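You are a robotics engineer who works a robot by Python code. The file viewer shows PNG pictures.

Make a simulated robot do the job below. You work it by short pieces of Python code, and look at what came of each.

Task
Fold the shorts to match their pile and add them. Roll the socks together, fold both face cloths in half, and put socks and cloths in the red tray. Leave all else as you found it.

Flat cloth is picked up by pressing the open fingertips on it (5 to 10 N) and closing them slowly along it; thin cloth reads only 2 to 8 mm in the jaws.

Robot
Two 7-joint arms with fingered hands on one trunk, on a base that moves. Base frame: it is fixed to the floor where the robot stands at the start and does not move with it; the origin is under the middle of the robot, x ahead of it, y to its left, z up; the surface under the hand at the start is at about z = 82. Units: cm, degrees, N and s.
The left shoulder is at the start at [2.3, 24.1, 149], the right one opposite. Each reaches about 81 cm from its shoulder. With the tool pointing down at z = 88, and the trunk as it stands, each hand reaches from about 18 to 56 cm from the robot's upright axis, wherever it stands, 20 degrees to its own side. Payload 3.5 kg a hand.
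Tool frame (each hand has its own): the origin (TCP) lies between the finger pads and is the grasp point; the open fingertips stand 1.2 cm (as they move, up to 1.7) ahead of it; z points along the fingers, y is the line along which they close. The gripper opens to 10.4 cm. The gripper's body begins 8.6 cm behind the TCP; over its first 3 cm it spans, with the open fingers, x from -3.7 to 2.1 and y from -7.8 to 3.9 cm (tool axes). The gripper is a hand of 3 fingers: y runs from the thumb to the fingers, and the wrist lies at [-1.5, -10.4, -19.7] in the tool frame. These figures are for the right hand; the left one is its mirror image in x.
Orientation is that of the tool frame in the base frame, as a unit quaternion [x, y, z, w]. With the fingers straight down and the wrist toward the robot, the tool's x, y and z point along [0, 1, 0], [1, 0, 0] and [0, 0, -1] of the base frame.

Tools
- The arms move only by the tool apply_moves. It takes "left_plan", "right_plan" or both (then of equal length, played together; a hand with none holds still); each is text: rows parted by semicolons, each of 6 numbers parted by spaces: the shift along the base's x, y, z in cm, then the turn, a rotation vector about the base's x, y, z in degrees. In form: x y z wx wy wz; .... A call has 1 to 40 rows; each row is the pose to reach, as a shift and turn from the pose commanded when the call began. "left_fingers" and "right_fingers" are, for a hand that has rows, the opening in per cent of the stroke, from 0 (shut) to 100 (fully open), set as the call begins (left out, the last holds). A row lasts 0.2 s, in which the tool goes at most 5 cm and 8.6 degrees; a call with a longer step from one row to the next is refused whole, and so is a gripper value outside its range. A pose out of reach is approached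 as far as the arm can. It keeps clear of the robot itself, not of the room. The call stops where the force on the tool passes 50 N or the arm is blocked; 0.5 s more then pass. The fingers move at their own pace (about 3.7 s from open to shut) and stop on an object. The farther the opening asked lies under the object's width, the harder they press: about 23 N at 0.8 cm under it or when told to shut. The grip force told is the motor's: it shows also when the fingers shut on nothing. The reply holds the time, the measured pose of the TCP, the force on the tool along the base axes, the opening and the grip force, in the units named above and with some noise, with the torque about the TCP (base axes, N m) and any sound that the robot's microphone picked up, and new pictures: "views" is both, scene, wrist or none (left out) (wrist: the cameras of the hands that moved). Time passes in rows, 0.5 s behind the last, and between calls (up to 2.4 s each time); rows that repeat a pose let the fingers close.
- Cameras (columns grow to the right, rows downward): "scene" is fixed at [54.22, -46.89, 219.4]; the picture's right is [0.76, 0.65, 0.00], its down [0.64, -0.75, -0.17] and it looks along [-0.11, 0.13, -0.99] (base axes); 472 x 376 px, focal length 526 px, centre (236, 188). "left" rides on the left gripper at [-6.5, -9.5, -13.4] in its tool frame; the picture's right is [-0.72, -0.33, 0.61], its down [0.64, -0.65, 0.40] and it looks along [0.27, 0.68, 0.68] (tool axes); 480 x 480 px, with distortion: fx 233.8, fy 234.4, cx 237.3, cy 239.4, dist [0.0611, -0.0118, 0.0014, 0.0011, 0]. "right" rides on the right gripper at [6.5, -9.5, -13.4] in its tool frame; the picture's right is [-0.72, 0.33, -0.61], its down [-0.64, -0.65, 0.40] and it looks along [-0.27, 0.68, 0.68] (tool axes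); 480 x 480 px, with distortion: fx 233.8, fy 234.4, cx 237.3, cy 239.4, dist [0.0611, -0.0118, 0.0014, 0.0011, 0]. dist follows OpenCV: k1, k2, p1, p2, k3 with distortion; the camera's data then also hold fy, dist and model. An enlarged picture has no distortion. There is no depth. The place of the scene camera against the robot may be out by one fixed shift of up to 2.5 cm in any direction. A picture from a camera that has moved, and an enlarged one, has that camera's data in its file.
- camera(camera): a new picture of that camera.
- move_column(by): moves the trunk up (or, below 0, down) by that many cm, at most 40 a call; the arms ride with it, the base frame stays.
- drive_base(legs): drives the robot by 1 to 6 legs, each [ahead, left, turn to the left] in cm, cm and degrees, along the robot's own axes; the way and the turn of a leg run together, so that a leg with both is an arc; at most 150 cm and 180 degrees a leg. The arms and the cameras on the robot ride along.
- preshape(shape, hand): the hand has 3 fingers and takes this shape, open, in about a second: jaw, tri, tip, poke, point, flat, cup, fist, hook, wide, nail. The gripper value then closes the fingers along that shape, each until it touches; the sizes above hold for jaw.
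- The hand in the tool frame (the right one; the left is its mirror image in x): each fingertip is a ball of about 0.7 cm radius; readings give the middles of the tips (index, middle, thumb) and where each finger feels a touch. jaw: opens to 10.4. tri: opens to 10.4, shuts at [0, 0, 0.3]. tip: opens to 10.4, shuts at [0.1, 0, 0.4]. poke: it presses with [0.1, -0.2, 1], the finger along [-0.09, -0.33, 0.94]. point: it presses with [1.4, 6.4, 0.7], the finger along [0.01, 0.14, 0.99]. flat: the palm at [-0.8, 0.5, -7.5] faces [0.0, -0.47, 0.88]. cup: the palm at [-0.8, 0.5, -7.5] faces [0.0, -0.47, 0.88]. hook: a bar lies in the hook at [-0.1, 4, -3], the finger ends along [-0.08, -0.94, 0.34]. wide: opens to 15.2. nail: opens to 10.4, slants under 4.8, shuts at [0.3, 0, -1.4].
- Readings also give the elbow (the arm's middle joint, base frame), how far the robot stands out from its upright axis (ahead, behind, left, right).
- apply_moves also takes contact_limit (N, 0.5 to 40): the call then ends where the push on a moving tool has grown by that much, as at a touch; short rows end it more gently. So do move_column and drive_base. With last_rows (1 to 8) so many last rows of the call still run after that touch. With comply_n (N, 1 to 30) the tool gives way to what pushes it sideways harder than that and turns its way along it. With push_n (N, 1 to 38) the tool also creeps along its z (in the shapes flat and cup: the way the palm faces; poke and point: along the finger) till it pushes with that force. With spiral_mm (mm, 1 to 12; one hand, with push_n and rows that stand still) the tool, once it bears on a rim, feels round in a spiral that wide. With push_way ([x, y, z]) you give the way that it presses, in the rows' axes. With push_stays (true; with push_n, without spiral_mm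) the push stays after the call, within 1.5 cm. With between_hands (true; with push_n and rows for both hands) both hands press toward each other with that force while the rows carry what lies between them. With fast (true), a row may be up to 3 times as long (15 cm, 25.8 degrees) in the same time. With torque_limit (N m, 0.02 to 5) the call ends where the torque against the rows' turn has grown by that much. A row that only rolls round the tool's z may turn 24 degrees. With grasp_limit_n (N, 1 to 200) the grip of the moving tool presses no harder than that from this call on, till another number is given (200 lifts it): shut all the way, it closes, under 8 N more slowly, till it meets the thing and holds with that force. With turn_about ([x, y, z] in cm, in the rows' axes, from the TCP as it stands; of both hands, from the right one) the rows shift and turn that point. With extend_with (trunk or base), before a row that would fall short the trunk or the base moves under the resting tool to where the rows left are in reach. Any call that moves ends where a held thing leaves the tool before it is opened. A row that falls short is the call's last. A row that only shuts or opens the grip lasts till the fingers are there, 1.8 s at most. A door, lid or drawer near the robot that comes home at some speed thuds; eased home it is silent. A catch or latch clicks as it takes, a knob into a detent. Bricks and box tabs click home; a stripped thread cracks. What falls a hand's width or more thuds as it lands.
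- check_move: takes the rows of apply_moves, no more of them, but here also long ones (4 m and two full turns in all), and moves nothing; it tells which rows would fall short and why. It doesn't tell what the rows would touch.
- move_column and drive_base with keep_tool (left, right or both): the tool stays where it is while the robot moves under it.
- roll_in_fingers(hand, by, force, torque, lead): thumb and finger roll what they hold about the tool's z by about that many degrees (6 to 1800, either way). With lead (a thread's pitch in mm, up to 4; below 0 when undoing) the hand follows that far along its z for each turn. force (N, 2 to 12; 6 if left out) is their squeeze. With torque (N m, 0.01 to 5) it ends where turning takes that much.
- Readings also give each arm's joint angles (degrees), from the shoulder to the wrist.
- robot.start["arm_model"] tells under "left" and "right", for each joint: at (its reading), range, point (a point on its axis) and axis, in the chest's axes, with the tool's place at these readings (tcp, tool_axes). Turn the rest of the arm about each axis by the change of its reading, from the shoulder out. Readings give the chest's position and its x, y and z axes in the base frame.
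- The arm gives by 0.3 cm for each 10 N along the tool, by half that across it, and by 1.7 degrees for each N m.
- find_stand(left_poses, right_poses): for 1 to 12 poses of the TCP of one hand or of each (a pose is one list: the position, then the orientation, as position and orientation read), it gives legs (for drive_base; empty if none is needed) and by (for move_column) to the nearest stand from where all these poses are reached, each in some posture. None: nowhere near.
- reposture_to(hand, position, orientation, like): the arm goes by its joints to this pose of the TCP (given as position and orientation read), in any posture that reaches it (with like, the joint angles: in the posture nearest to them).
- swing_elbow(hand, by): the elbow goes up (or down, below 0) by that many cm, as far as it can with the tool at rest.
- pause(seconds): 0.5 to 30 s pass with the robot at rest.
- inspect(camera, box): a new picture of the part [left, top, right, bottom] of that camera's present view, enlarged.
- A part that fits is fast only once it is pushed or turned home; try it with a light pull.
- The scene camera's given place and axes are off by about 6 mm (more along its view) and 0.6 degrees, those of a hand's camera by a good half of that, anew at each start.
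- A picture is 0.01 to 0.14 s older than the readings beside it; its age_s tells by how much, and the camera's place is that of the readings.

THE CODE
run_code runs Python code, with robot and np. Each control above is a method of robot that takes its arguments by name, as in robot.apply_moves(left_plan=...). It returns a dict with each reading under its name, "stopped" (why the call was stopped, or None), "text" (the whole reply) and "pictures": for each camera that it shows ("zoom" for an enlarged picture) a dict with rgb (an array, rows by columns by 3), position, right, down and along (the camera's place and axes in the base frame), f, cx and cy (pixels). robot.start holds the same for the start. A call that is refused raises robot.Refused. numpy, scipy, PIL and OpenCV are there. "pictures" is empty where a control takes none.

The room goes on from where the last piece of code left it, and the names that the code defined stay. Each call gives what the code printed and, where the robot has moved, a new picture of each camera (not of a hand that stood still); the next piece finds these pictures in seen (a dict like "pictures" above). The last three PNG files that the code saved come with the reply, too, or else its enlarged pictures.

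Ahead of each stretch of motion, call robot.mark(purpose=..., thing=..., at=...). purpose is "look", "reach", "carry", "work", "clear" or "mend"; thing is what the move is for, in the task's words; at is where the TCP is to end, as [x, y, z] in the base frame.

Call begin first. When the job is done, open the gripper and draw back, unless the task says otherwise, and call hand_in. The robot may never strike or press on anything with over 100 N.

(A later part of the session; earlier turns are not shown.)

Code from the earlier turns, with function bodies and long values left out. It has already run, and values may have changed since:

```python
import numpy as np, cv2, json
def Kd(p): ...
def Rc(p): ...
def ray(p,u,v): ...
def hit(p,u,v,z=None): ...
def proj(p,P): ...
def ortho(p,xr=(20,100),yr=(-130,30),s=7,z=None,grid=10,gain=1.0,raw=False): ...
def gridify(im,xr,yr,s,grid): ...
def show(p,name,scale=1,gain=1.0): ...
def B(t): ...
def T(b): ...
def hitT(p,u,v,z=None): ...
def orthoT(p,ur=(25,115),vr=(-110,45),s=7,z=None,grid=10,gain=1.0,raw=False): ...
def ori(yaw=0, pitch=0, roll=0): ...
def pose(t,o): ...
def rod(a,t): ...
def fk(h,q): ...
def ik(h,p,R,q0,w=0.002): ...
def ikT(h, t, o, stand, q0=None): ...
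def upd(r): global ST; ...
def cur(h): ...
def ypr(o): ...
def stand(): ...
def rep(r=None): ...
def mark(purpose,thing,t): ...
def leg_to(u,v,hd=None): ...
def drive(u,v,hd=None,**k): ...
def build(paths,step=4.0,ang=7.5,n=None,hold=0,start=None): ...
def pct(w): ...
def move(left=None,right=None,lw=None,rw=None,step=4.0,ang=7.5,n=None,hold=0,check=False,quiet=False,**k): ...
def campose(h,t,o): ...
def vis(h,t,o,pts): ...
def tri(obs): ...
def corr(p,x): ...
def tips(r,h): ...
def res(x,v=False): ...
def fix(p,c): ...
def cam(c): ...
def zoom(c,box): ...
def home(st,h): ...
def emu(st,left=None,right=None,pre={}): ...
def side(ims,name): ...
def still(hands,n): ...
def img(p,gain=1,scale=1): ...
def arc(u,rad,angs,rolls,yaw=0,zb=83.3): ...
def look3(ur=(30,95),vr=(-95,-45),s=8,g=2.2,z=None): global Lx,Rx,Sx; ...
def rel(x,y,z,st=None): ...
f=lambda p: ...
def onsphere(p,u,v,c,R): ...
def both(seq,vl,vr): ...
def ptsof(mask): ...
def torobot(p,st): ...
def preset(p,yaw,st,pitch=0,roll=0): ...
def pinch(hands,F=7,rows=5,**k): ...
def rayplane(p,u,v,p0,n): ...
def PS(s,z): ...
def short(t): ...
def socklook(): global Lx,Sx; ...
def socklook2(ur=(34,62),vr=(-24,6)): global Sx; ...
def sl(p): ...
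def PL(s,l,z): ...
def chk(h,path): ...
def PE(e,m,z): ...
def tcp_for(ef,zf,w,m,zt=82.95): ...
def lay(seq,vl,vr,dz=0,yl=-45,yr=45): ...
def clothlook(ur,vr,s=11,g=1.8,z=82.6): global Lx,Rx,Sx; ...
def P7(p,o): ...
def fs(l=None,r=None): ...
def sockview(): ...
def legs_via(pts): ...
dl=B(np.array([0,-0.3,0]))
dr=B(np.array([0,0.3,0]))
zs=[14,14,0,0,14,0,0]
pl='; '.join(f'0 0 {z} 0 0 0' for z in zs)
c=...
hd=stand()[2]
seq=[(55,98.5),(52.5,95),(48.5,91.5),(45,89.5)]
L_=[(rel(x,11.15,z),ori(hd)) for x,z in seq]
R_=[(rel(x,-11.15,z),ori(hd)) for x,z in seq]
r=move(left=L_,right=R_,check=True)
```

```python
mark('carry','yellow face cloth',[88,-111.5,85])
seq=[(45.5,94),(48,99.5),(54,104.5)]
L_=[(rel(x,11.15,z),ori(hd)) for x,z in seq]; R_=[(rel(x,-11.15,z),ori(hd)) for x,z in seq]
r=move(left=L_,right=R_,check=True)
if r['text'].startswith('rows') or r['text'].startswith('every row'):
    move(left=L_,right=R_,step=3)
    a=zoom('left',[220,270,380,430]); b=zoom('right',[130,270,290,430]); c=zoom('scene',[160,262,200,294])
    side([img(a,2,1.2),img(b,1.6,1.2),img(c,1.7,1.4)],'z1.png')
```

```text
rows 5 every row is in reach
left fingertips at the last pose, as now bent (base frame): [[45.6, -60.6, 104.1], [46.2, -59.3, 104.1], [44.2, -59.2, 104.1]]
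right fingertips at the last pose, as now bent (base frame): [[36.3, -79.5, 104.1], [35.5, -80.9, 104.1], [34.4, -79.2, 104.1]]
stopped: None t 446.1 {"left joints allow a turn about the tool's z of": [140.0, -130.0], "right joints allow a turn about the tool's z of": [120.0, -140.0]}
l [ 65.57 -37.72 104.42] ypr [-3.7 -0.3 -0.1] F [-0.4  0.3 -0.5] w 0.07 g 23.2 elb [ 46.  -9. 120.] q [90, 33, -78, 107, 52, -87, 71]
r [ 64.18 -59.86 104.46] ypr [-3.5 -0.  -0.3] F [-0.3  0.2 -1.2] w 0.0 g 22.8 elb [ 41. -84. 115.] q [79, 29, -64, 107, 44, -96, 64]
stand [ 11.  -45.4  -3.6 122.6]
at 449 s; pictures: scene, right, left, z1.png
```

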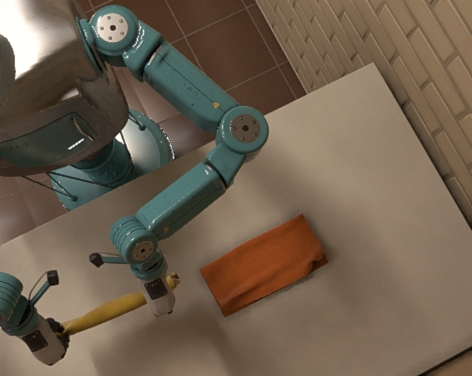

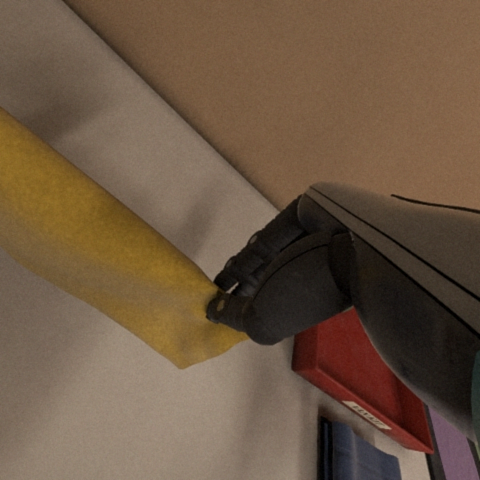

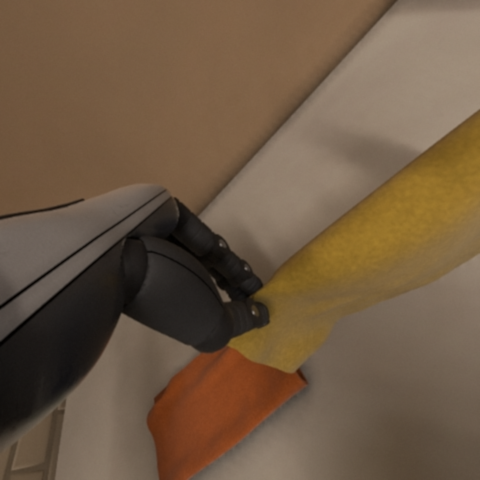

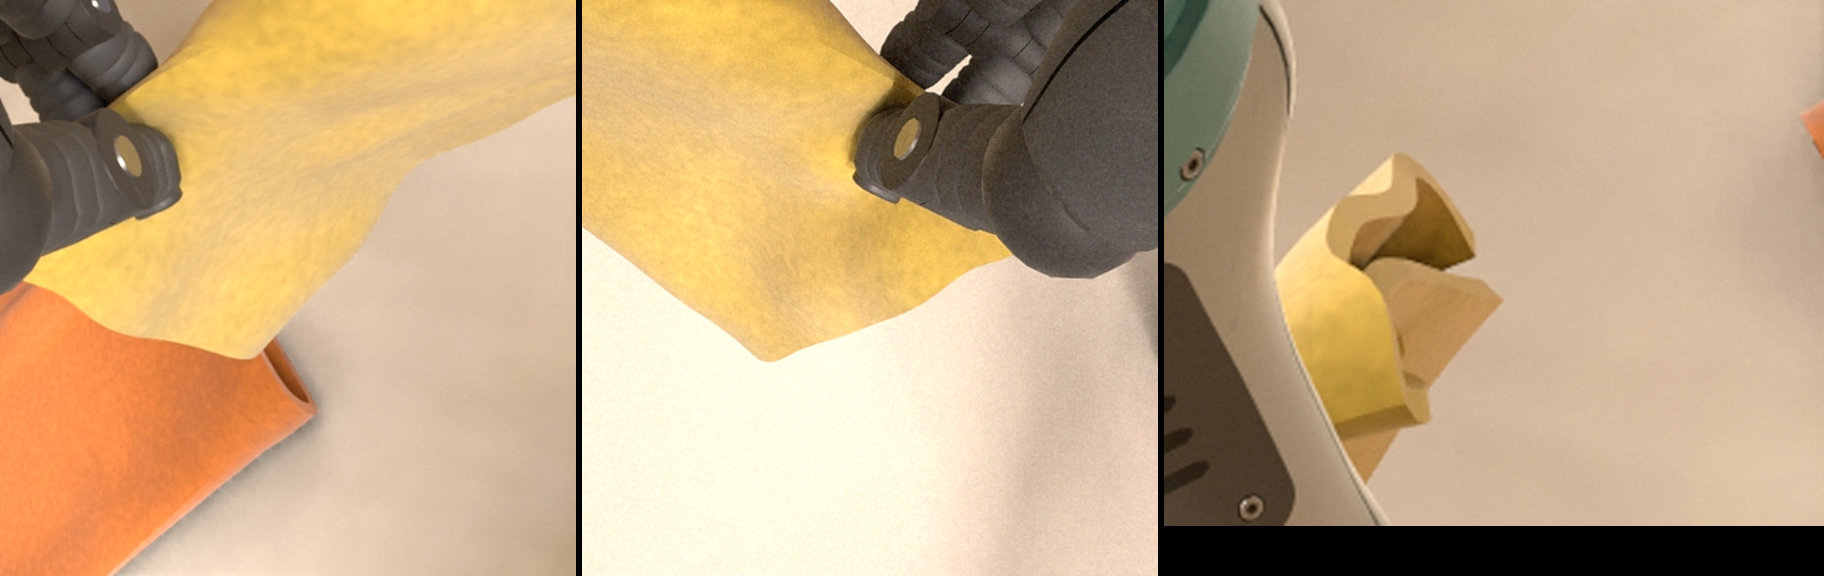

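```python
lg=legs_via([(11.5,-108,0),(19,-111.4,0)]); print(lg)
r=upd(robot.drive_base(legs=lg)); rep(r)
Lx=cam('left');Rx=cam('right')
side([img(Lx,2,1.3),img(Rx,2,1.3)],'z1.png')
side([orthoT(p,ur=(62,112),vr=(-140,-84),s=11,gain=2,grid=5,z=87.8) for p in (Lx,Rx)],'z2.png')
```

```text
[[2.5, -62.56, 3.6], [7.5, -3.4, 0.0]]
stopped: None t 454.0 {}
l [ 73.26 -98.89 104.4 ] ypr [ 0.7 -0.1 -0.1] F [-0.2 -0.2 -0.7] w 0.07 g 23.2 elb [ 52. -72. 120.] q [90, 34, -78, 107, 52, -87, 71]
r [  73.59 -121.14  104.42] ypr [ 0.7  0.2 -0.3] F [-0.  -0.2  0.5] w 0.0 g 23.2 elb [  53. -147.  115.] q [79, 29, -64, 107, 44, -96, 64]
stand [  20.2 -110.7    0.4  122.6]
at 456 s; pictures: scene, right, left, z1.png, z2.png
```

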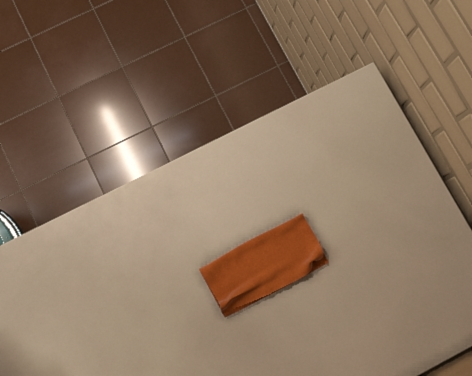

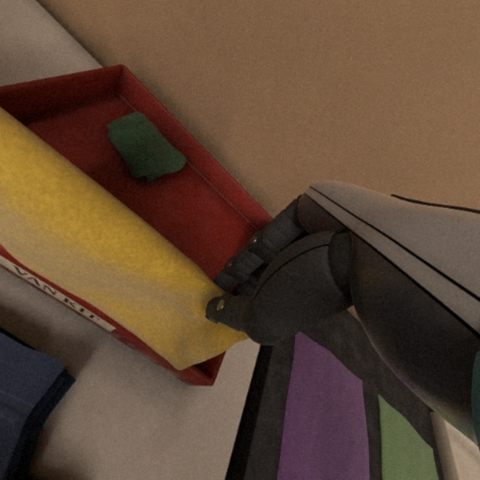

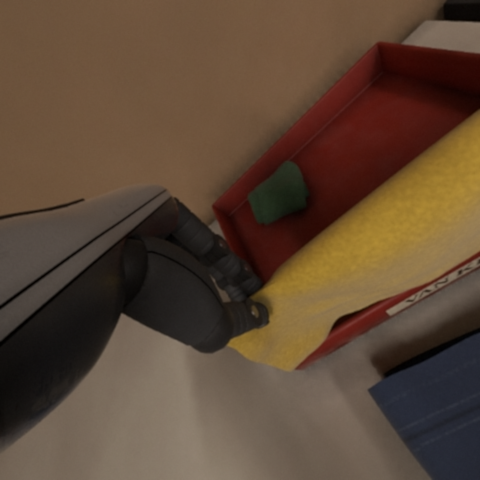

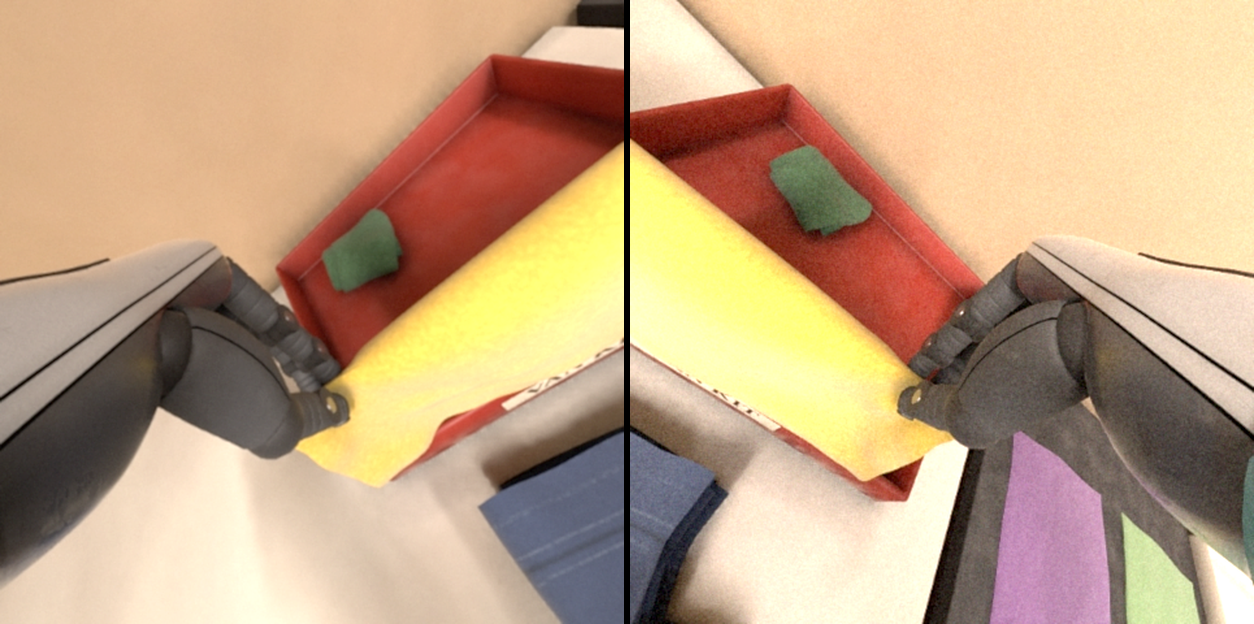

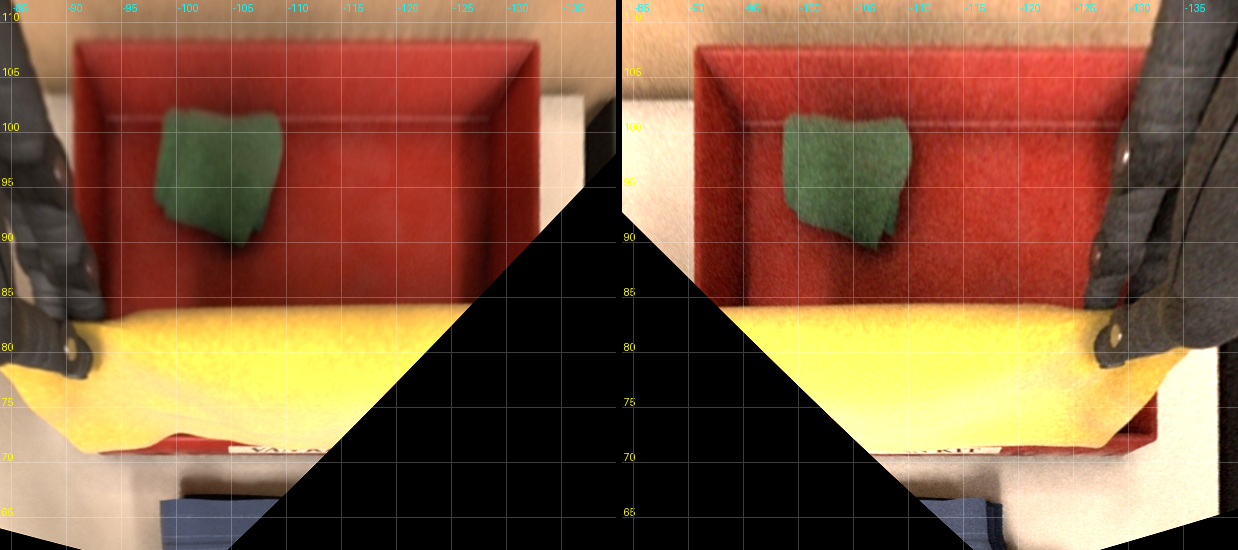

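```python
print('scene (taken at TCP 65.57,-37.72):',[hitT(c,x/1.4,y/1.4,z).round(1) for x,y,z in ((236,155,94),(310,250,92.5),(338,300,92))])
for nm,p,uv in(('Lcorner',Lx,(293,371)),('Lmid',Lx,(420,288)),('Rcorner',Rx,(180,368)),('Rmid',Rx,(50,280))):
    print(nm,[hitT(p,*uv,z).round(1) for z in (92,95,98)])
print([hitT(Rx,213,385,87.8).round(1),hitT(Lx,213,205,87.8).round(1),hitT(Rx,122,65,87.8).round(1),hitT(Lx,378,42,87.8).round(1)])
```

```text
scene (taken at TCP 65.57,-37.72): [array([ 61.3, -34.6,  94. ]), array([ 62.9, -34.4,  92.5]), array([ 63.7, -34.4,  92. ])]
Lcorner [array([ 70. , -93.9,  92. ]), array([ 69.3, -95.3,  95. ]), array([ 68.6, -96.6,  98. ])]
Lmid [array([  70.5, -108.3,   92. ]), array([  69.8, -107.9,   95. ]), array([  69. , -107.6,   98. ])]
Rcorner [array([  70.5, -125.8,   92. ]), array([  69.7, -124.5,   95. ]), array([  69. , -123.2,   98. ])]
Rmid [array([  70.7, -111. ,   92. ]), array([  69.9, -111.5,   95. ]), array([  69.1, -111.9,   98. ])]
[array([  72.1, -132.7,   87.8]), array([107.8, -91.2,  87.8]), array([107.3, -90.8,  87.8]), array([ 107.9, -132.9,   87.8])]
at 456 s; pictures: none, as the robot has not moved
```

```python
seq=[(77,103.8),(78.4,100.3),(78.6,97.2),(79.6,95.2),(82.2,92.6),(85.3,89.3),(87.3,86.5),(87.7,85.2)]
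L_=[([u,-100.55,z],ori(0)) for u,z in seq]; R_=[([u,-122.85,z],ori(0)) for u,z in seq]
r=move(left=L_,right=R_,check=True)
if r['text'].startswith('every row'):
    mark('carry','yellow face cloth',[87.7,-111.7,85])
    move(left=L_,right=R_,step=2.2)
    Lx=cam('left');Rx=cam('right')
    side([img(Lx,2,1.3),img(Rx,2,1.3)],'z1.png')
    side([orthoT(p,ur=(70,105),vr=(-135,-88),s=14,gain=1.8,grid=5,z=83.3) for p in (Lx,Rx)],'z2.png')
```

```text
rows 7 every row is in reach
left fingertips at the last pose, as now bent (base frame): [[41.8, -127.0, 84.9], [42.3, -125.7, 84.9], [40.3, -125.7, 84.9]]
right fingertips at the last pose, as now bent (base frame): [[33.7, -146.5, 84.9], [32.9, -148.0, 84.8], [31.7, -146.2, 84.9]]
stopped: None t 461.4 {"left joints allow a turn about the tool's z of": [20.0, -30.0], "right joints allow a turn about the tool's z of": [40.0, -30.0]}
l [  87.61 -100.44   85.21] ypr [ 0.3 -0.1 -0.2] F [-0.1 -1.   1.3] w 0.07 g 23.5 elb [ 54. -86. 112.] q [75, 7, -83, 42, 45, -49, 48]
r [  87.65 -122.75   85.25] ypr [ 0.3  0.3 -0.4] F [ 1.2 -0.1 -0.1] w 0.0 g 22.9 elb [  53. -138.  110.] q [70, 11, -69, 48, 35, -54, 44]
stand [  20.2 -110.7    0.4  122.7]
at 461 s; pictures: scene, right, left, z1.png, z2.png
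```

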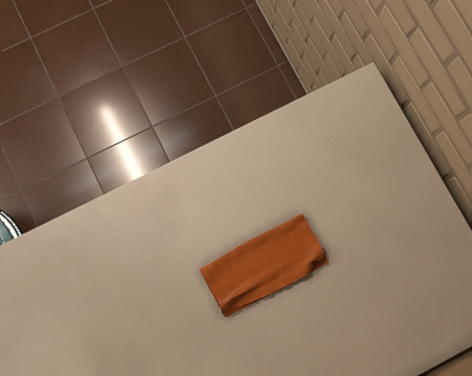

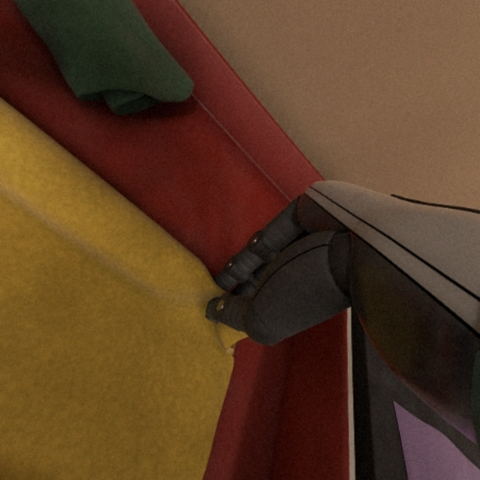

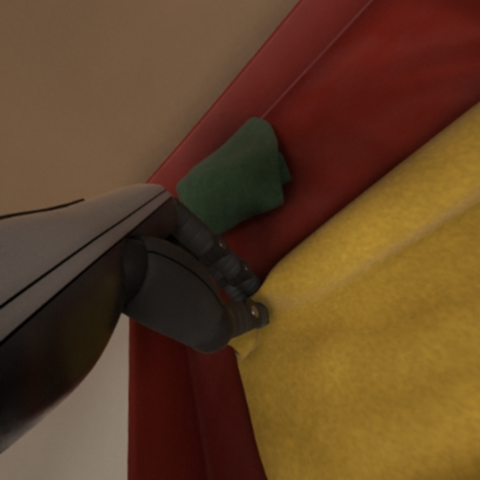

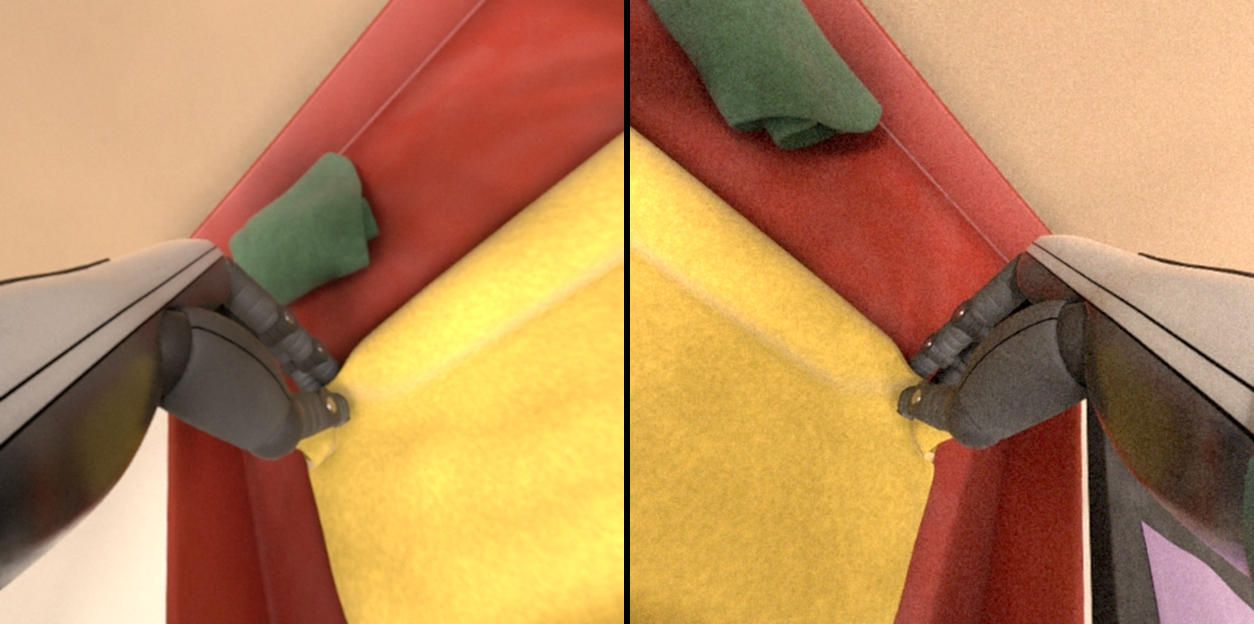

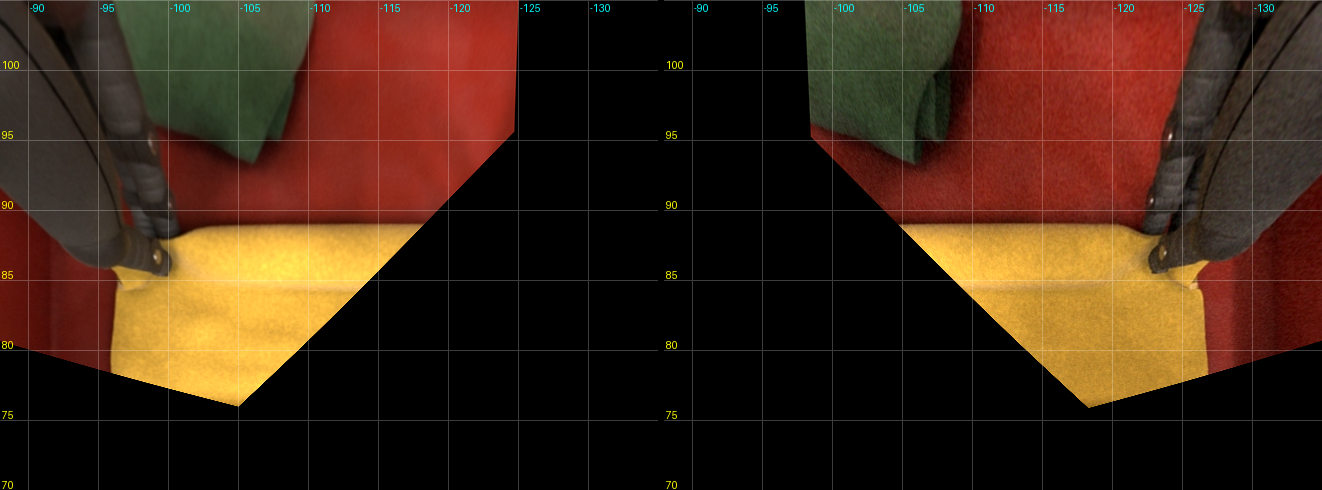

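```python
move(left=[([88.6,-100.45,85.3],ori(0))],right=[([88.6,-122.8,85.3],ori(0))],quiet=True)
mark('clear','yellow face cloth',[75,-111.7,98])
r=upd(robot.apply_moves(**still(['left','right'],3),left_fingers=pct(4),right_fingers=pct(4)))
L_=[([88.7,-100.4,89],ori(0)),([84,-100.2,94.5],ori(0)),([73,-99.8,97],ori(0))]; R_=[([88.7,-122.9,89],ori(0)),([84,-122.9,94.5],ori(0)),([73,-122.6,97],ori(0))]
move(left=L_,right=R_,step=3.3)
Lx=cam('left');Rx=cam('right')
side([img(Lx,2,1.3),img(Rx,2,1.3)],'z1.png')
side([orthoT(p,ur=(70,105),vr=(-135,-88),s=16,gain=1.8,grid=5,z=83.3) for p in (Lx,Rx)],'z2.png')
```

```text
stopped: None t 466.2 {"left joints allow a turn about the tool's z of": [140.0, -130.0], "right joints allow a turn about the tool's z of": [140.0, -150.0]}
l [ 72.97 -99.94  97.02] ypr [ 0.1 -0.1 -0.1] F [-0.1  0.1  0. ] w 3.93 g 0.2 elb [ 51. -73. 116.] q [83, 32, -84, 106, 43, -81, 74]
r [  72.97 -122.62   97.01] ypr [-0.1 -0.1 -0.1] F [ 0.4 -1.2 -0.9] w 3.99 g 0.1 elb [  51. -149.  112.] q [70, 33, -68, 108, 37, -89, 66]
stand [  20.2 -110.7    0.4  122.6]
at 466 s; pictures: scene, right, left, z1.png, z2.png
```

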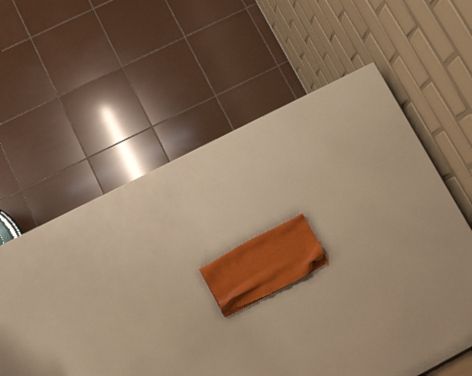

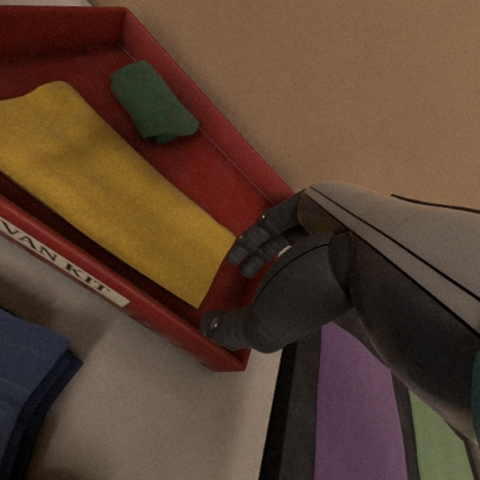

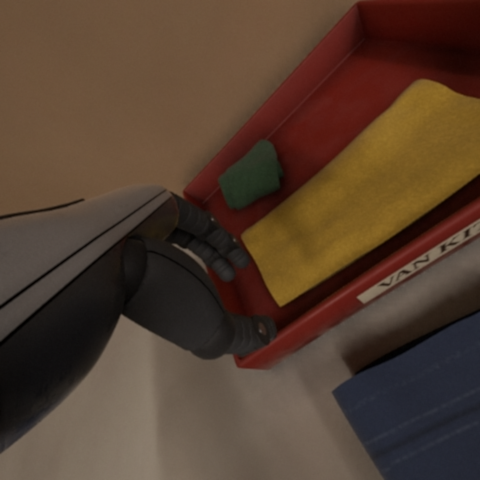

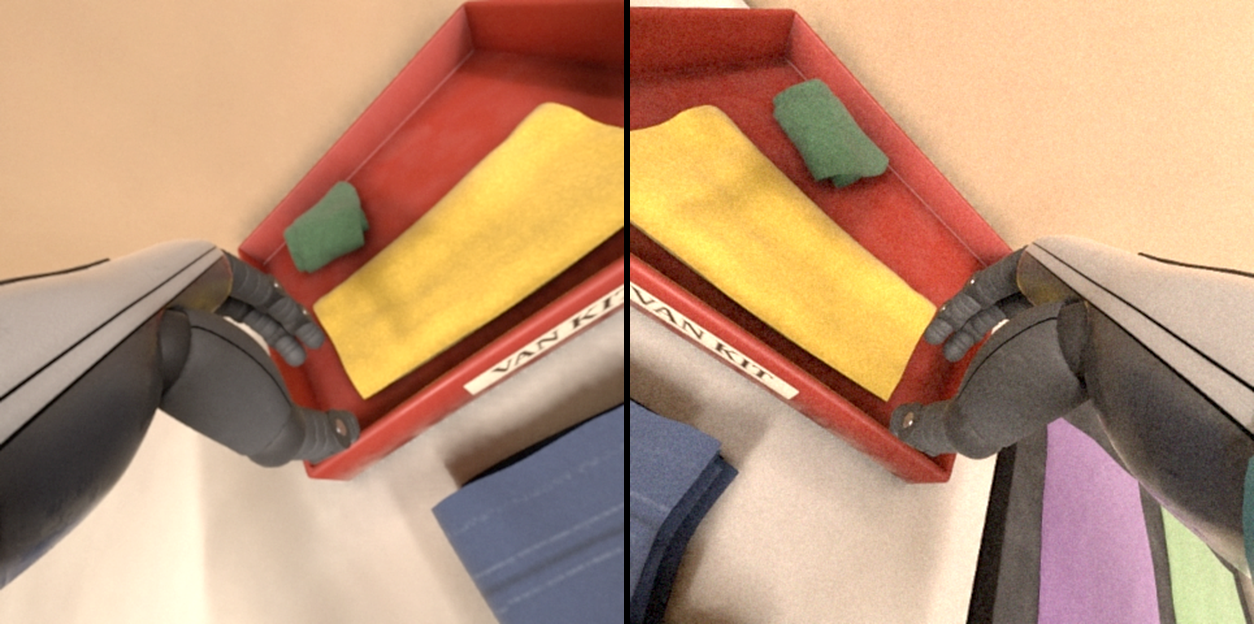

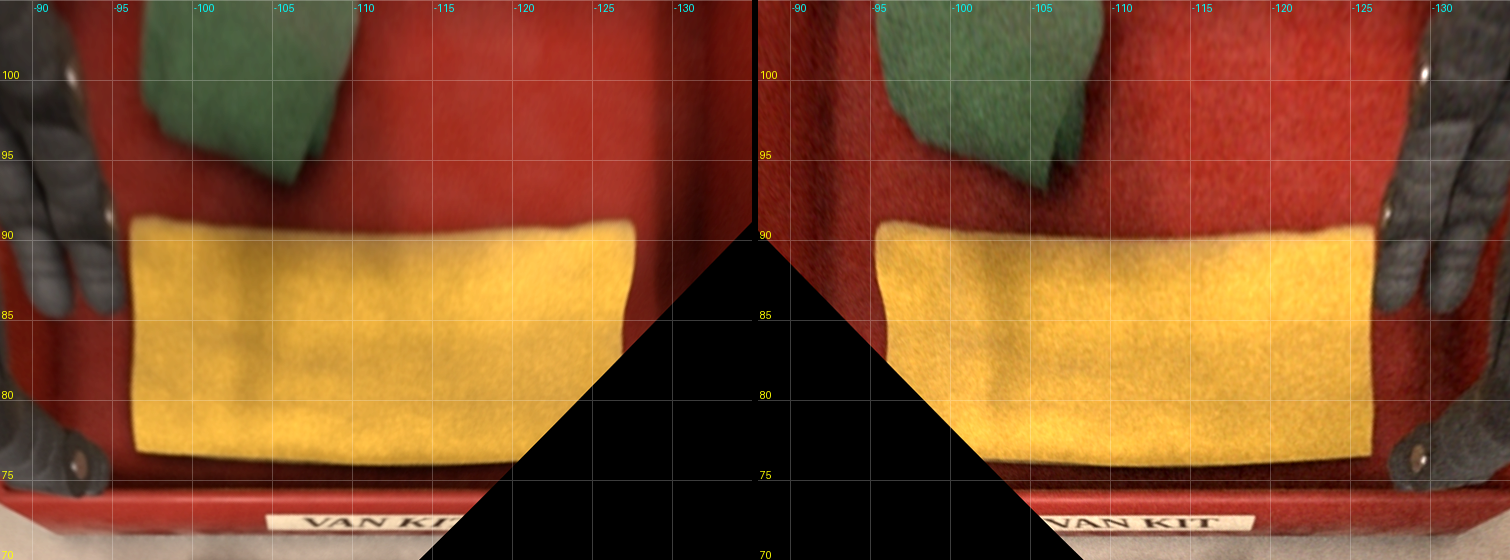

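```python
a=zoom('left',[230,215,340,325]); b=zoom('right',[140,215,250,325]); c=zoom('left',[350,130,480,260])
side([img(a,2.4,1.3),img(c,2.4,1.3),img(b,2.4,1.3)],'z1.png')
```

```text
at 466 s; pictures: z1.png
```

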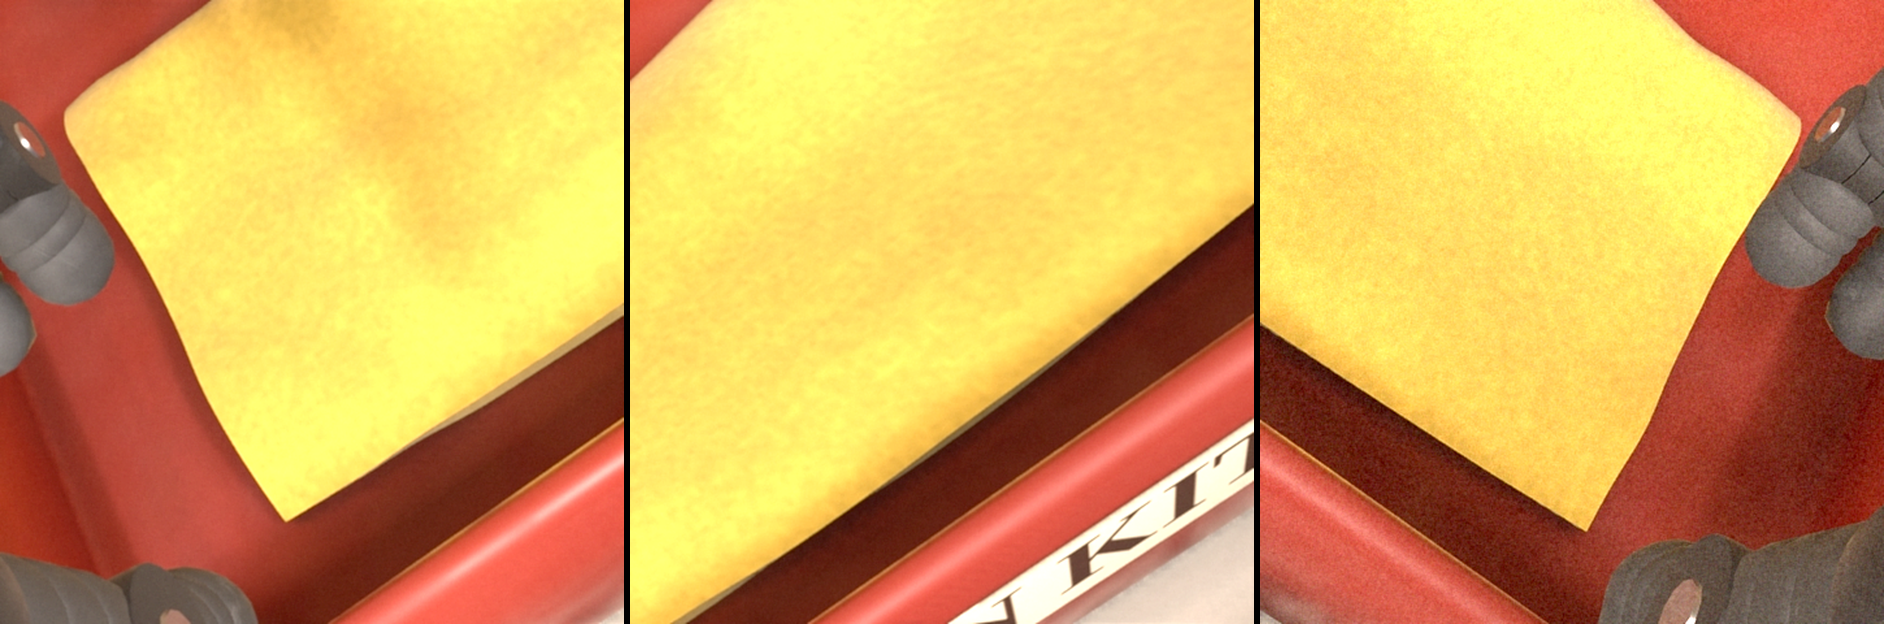

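```python
mark('reach','orange face cloth',[64.3,-14.9,84.5])
lg=legs_via([(11.5,-104,0.5),(11,-16,1.0)]); print(lg)
r=upd(robot.drive_base(legs=lg)); rep(r)
clothlook((55,85),(-36,6),s=13,z=83.2)
```

```text
[[-8.64, 6.77, 0.1], [0.65, 88.0, 0.5]]
stopped: None t 471.4 {}
l [62.88 -6.4  97.03] ypr [ 0.9 -0.1 -0.2] F [-0.2  0.3 -0.2] w 3.93 g 0.1 elb [ 41.  20. 116.] q [83, 32, -84, 106, 43, -81, 74]
r [ 63.2  -29.15  97.01] ypr [ 0.7 -0.1 -0.2] F [ 1.  -0.6 -0.3] w 3.99 g 0.1 elb [ 41. -56. 112.] q [70, 33, -68, 108, 37, -89, 66]
stand [  9.5 -18.5   1.3 122.6]
at 471 s; pictures: scene, right, left, o1.png, a.png
```

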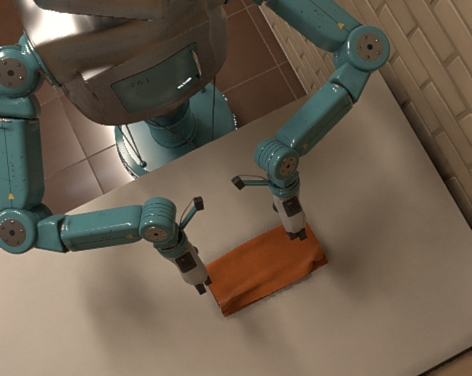

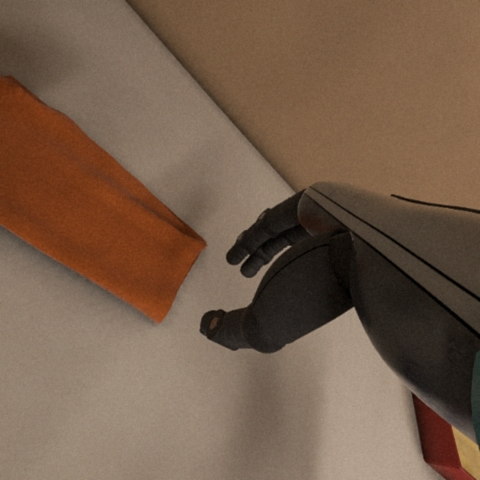

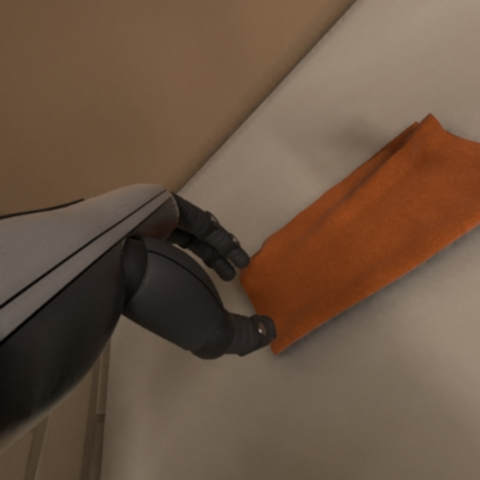

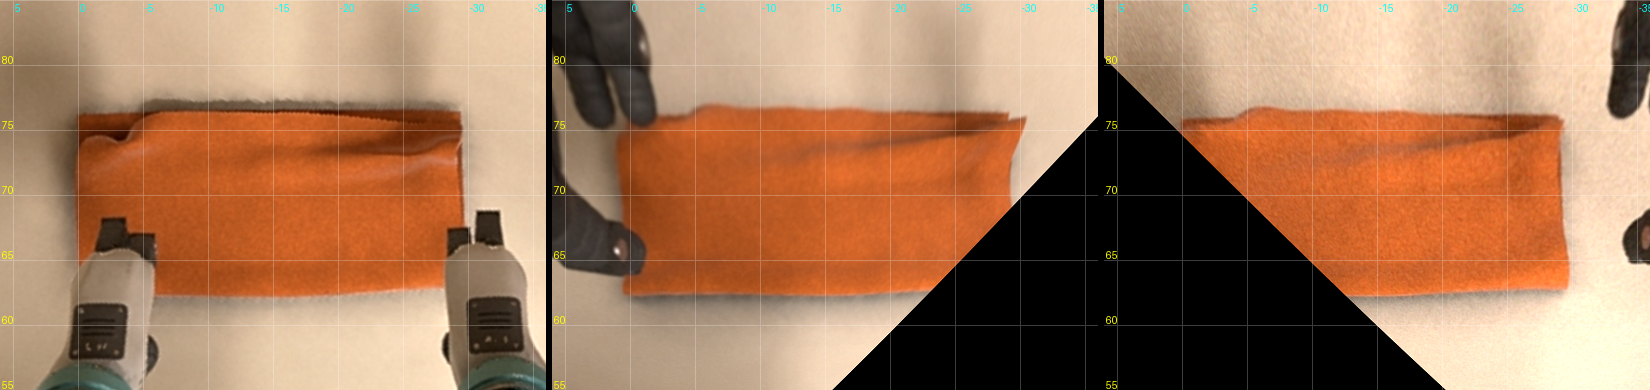

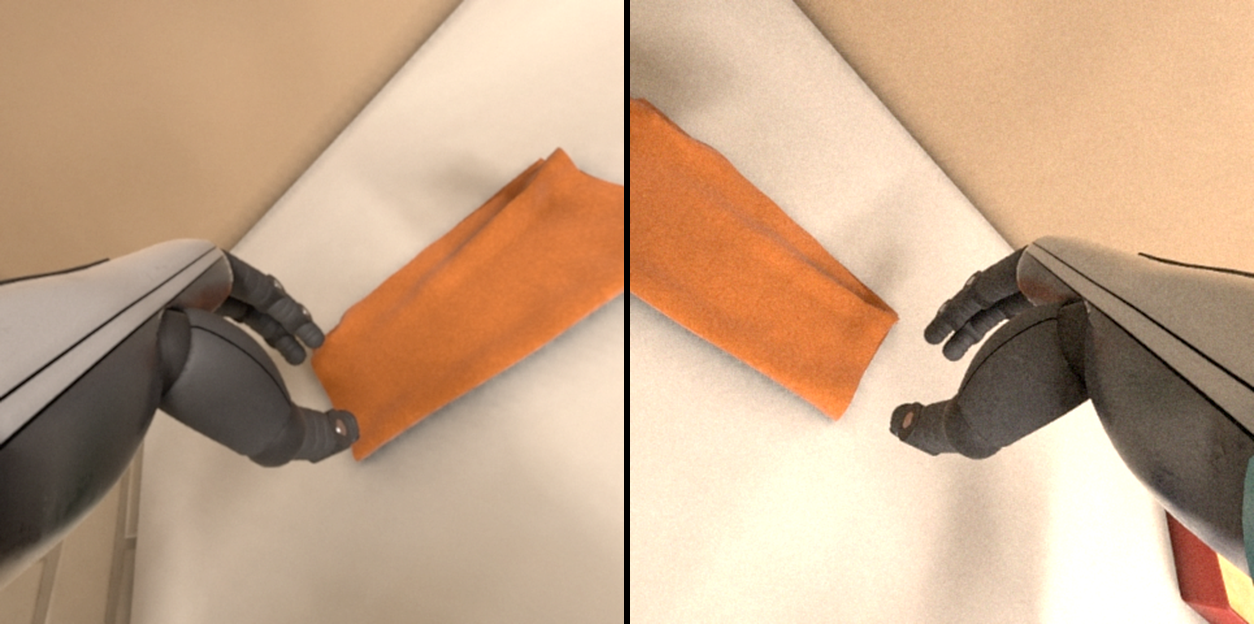

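```python
L_=[([64,-3.7,89],ori(1.2)),([64.1,-3.4,84.5],ori(1.2))]; R_=[([64.5,-26.5,89],ori(1.2)),([64.6,-26.2,84.5],ori(1.2))]
move(left=L_,right=R_,step=3.2,quiet=True)
pinch(['left','right'],F=7,rows=5)
a=zoom('left',[170,200,370,400]); b=zoom('right',[110,200,310,400]); Sx=zoom('scene',[170,180,370,340])
side([img(a,2,1.3),img(b,2,1.3),orthoT(Sx,ur=(55,85),vr=(-36,6),s=14,gain=1.6,grid=5,z=83.2)],'z1.png')
```

```text
stopped: None t 475.1 {'left_mean force': [0.07, 0.22, 2.45], 'right_mean force': [0.21, -0.78, 2.59], "left joints allow a turn about the tool's z of": [40.0, -100.0], "right joints allow a turn about the tool's z of": [90.0, -110.0]}
l [64.14 -3.43 83.71] ypr [ 0.9  0.3 -0.2] F [0.3 0.7 4.4] w 3.99 g 0.1 elb [ 38.  20. 110.] q [70, 33, -89, 94, 30, -64, 75]
r [ 64.68 -26.27  83.59] ypr [1.2 0.5 0.3] F [ 1.  -0.5  6.1] w 3.96 g 0.0 elb [ 40. -52. 106.] q [60, 25, -76, 91, 22, -71, 69]
stand [  9.5 -18.5   1.3 122.7]
stopped: None t 478.1 {'left_mean force': [0.35, -0.49, 6.62], 'right_mean force': [0.5, 0.62, 7.0], "left joints allow a turn about the tool's z of": [40.0, -100.0], "right joints allow a turn about the tool's z of": [90.0, -110.0]}
l [64.22 -3.44 83.71] ypr [ 1.1  0.2 -0.3] F [0.3 0.7 6.8] w 0.03 g 23.0 elb [ 39.  20. 110.] q [70, 33, -89, 93, 30, -64, 75]
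r [ 64.69 -26.15  83.59] ypr [1.4 0.5 0.2] F [ 0.7 -0.1  7.2] w 0.17 g 22.9 elb [ 40. -52. 106.] q [60, 25, -76, 91, 23, -72, 69]
stand [  9.5 -18.5   1.3 122.7]
[[[-0.83, 0.75, 0.48], [1.17, 0.6, 0.3], [-0.1, -0.91, 0.31]], [[0.27, 0.67, 0.2], [-1.07, 0.64, 0.47], [-0.04, -1.1, 0.25]]]
at 478 s; pictures: scene, right, left, z1.png
```

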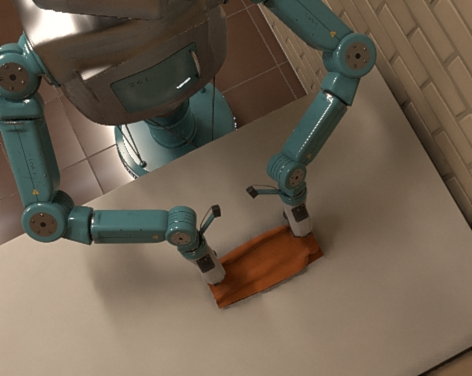

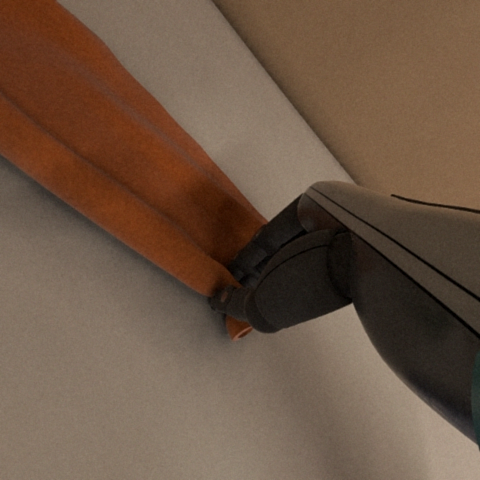

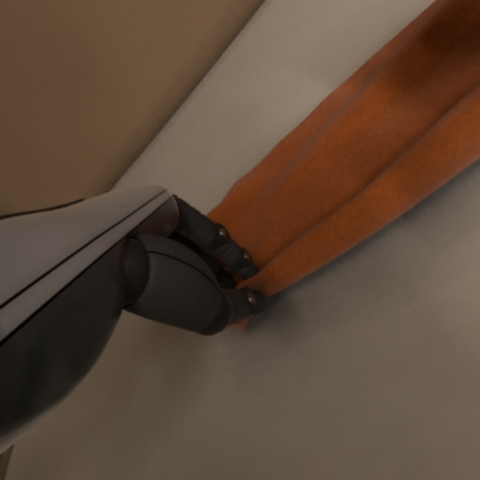

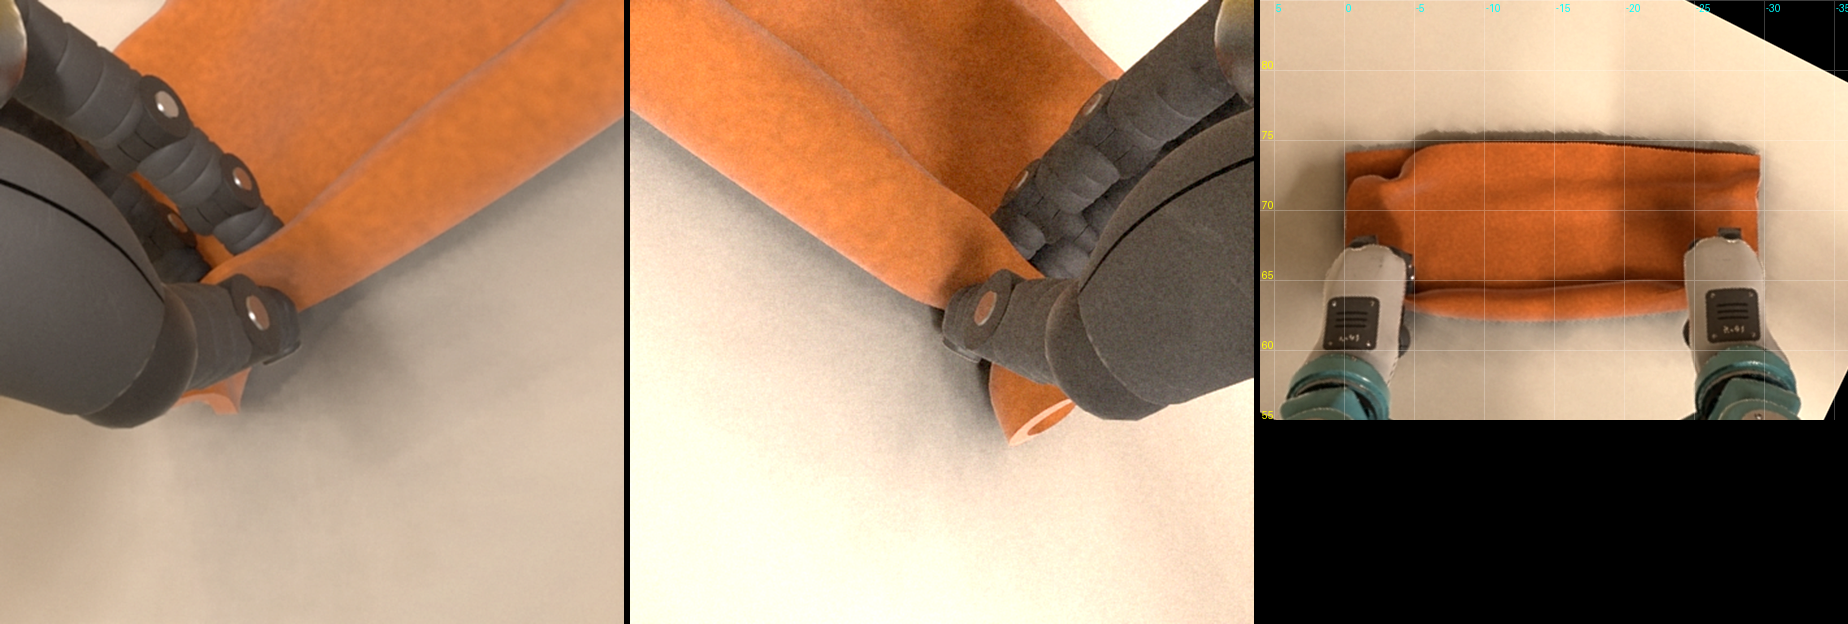

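```python
mark('carry','orange face cloth',[78.5,-111.5,86])
seq=[(64.6,88),(65.3,96),(64.5,104.5)]
L_=[([u,-3.6,z],ori(1.2)) for u,z in seq]; R_=[([u+.5,-26.0,z],ori(1.2)) for u,z in seq]
r=move(left=L_,right=R_,check=True)
if r['text'].startswith('every row'):
    move(left=L_,right=R_,step=3.0)
    Lx=cam('left');Rx=cam('right');Sx=zoom('scene',[180,190,360,334])
    side([img(Lx,2,1.3),img(Rx,2,1.3),img(Sx,1.7,1.4)],'z1.png')
```

```text
rows 6 every row is in reach
left fingertips at the last pose, as now bent (base frame): [[58.5, -29.2, 103.7], [59.0, -27.3, 103.8], [57.1, -27.9, 103.8]]
right fingertips at the last pose, as now bent (base frame): [[50.5, -49.2, 103.7], [50.0, -50.3, 103.6], [48.8, -48.8, 103.8]]
stopped: None t 480.1 {"left joints allow a turn about the tool's z of": [130.0, -120.0], "right joints allow a turn about the tool's z of": [110.0, -130.0]}
l [ 64.41  -3.54 104.11] ypr [ 1.4 -0.3  0.5] F [-0.4 -0.1 -0.7] w 0.0 g 23.4 elb [ 41.  22. 120.] q [89, 35, -78, 105, 52, -85, 67]
r [ 64.89 -26.18 104.05] ypr [ 0.9 -0.5 -0.2] F [ 0.5  0.  -0.5] w 0.1 g 22.9 elb [ 44. -52. 115.] q [78, 25, -64, 102, 42, -96, 63]
stand [  9.5 -18.5   1.3 122.6]
at 483 s; pictures: scene, right, left, z1.png
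```

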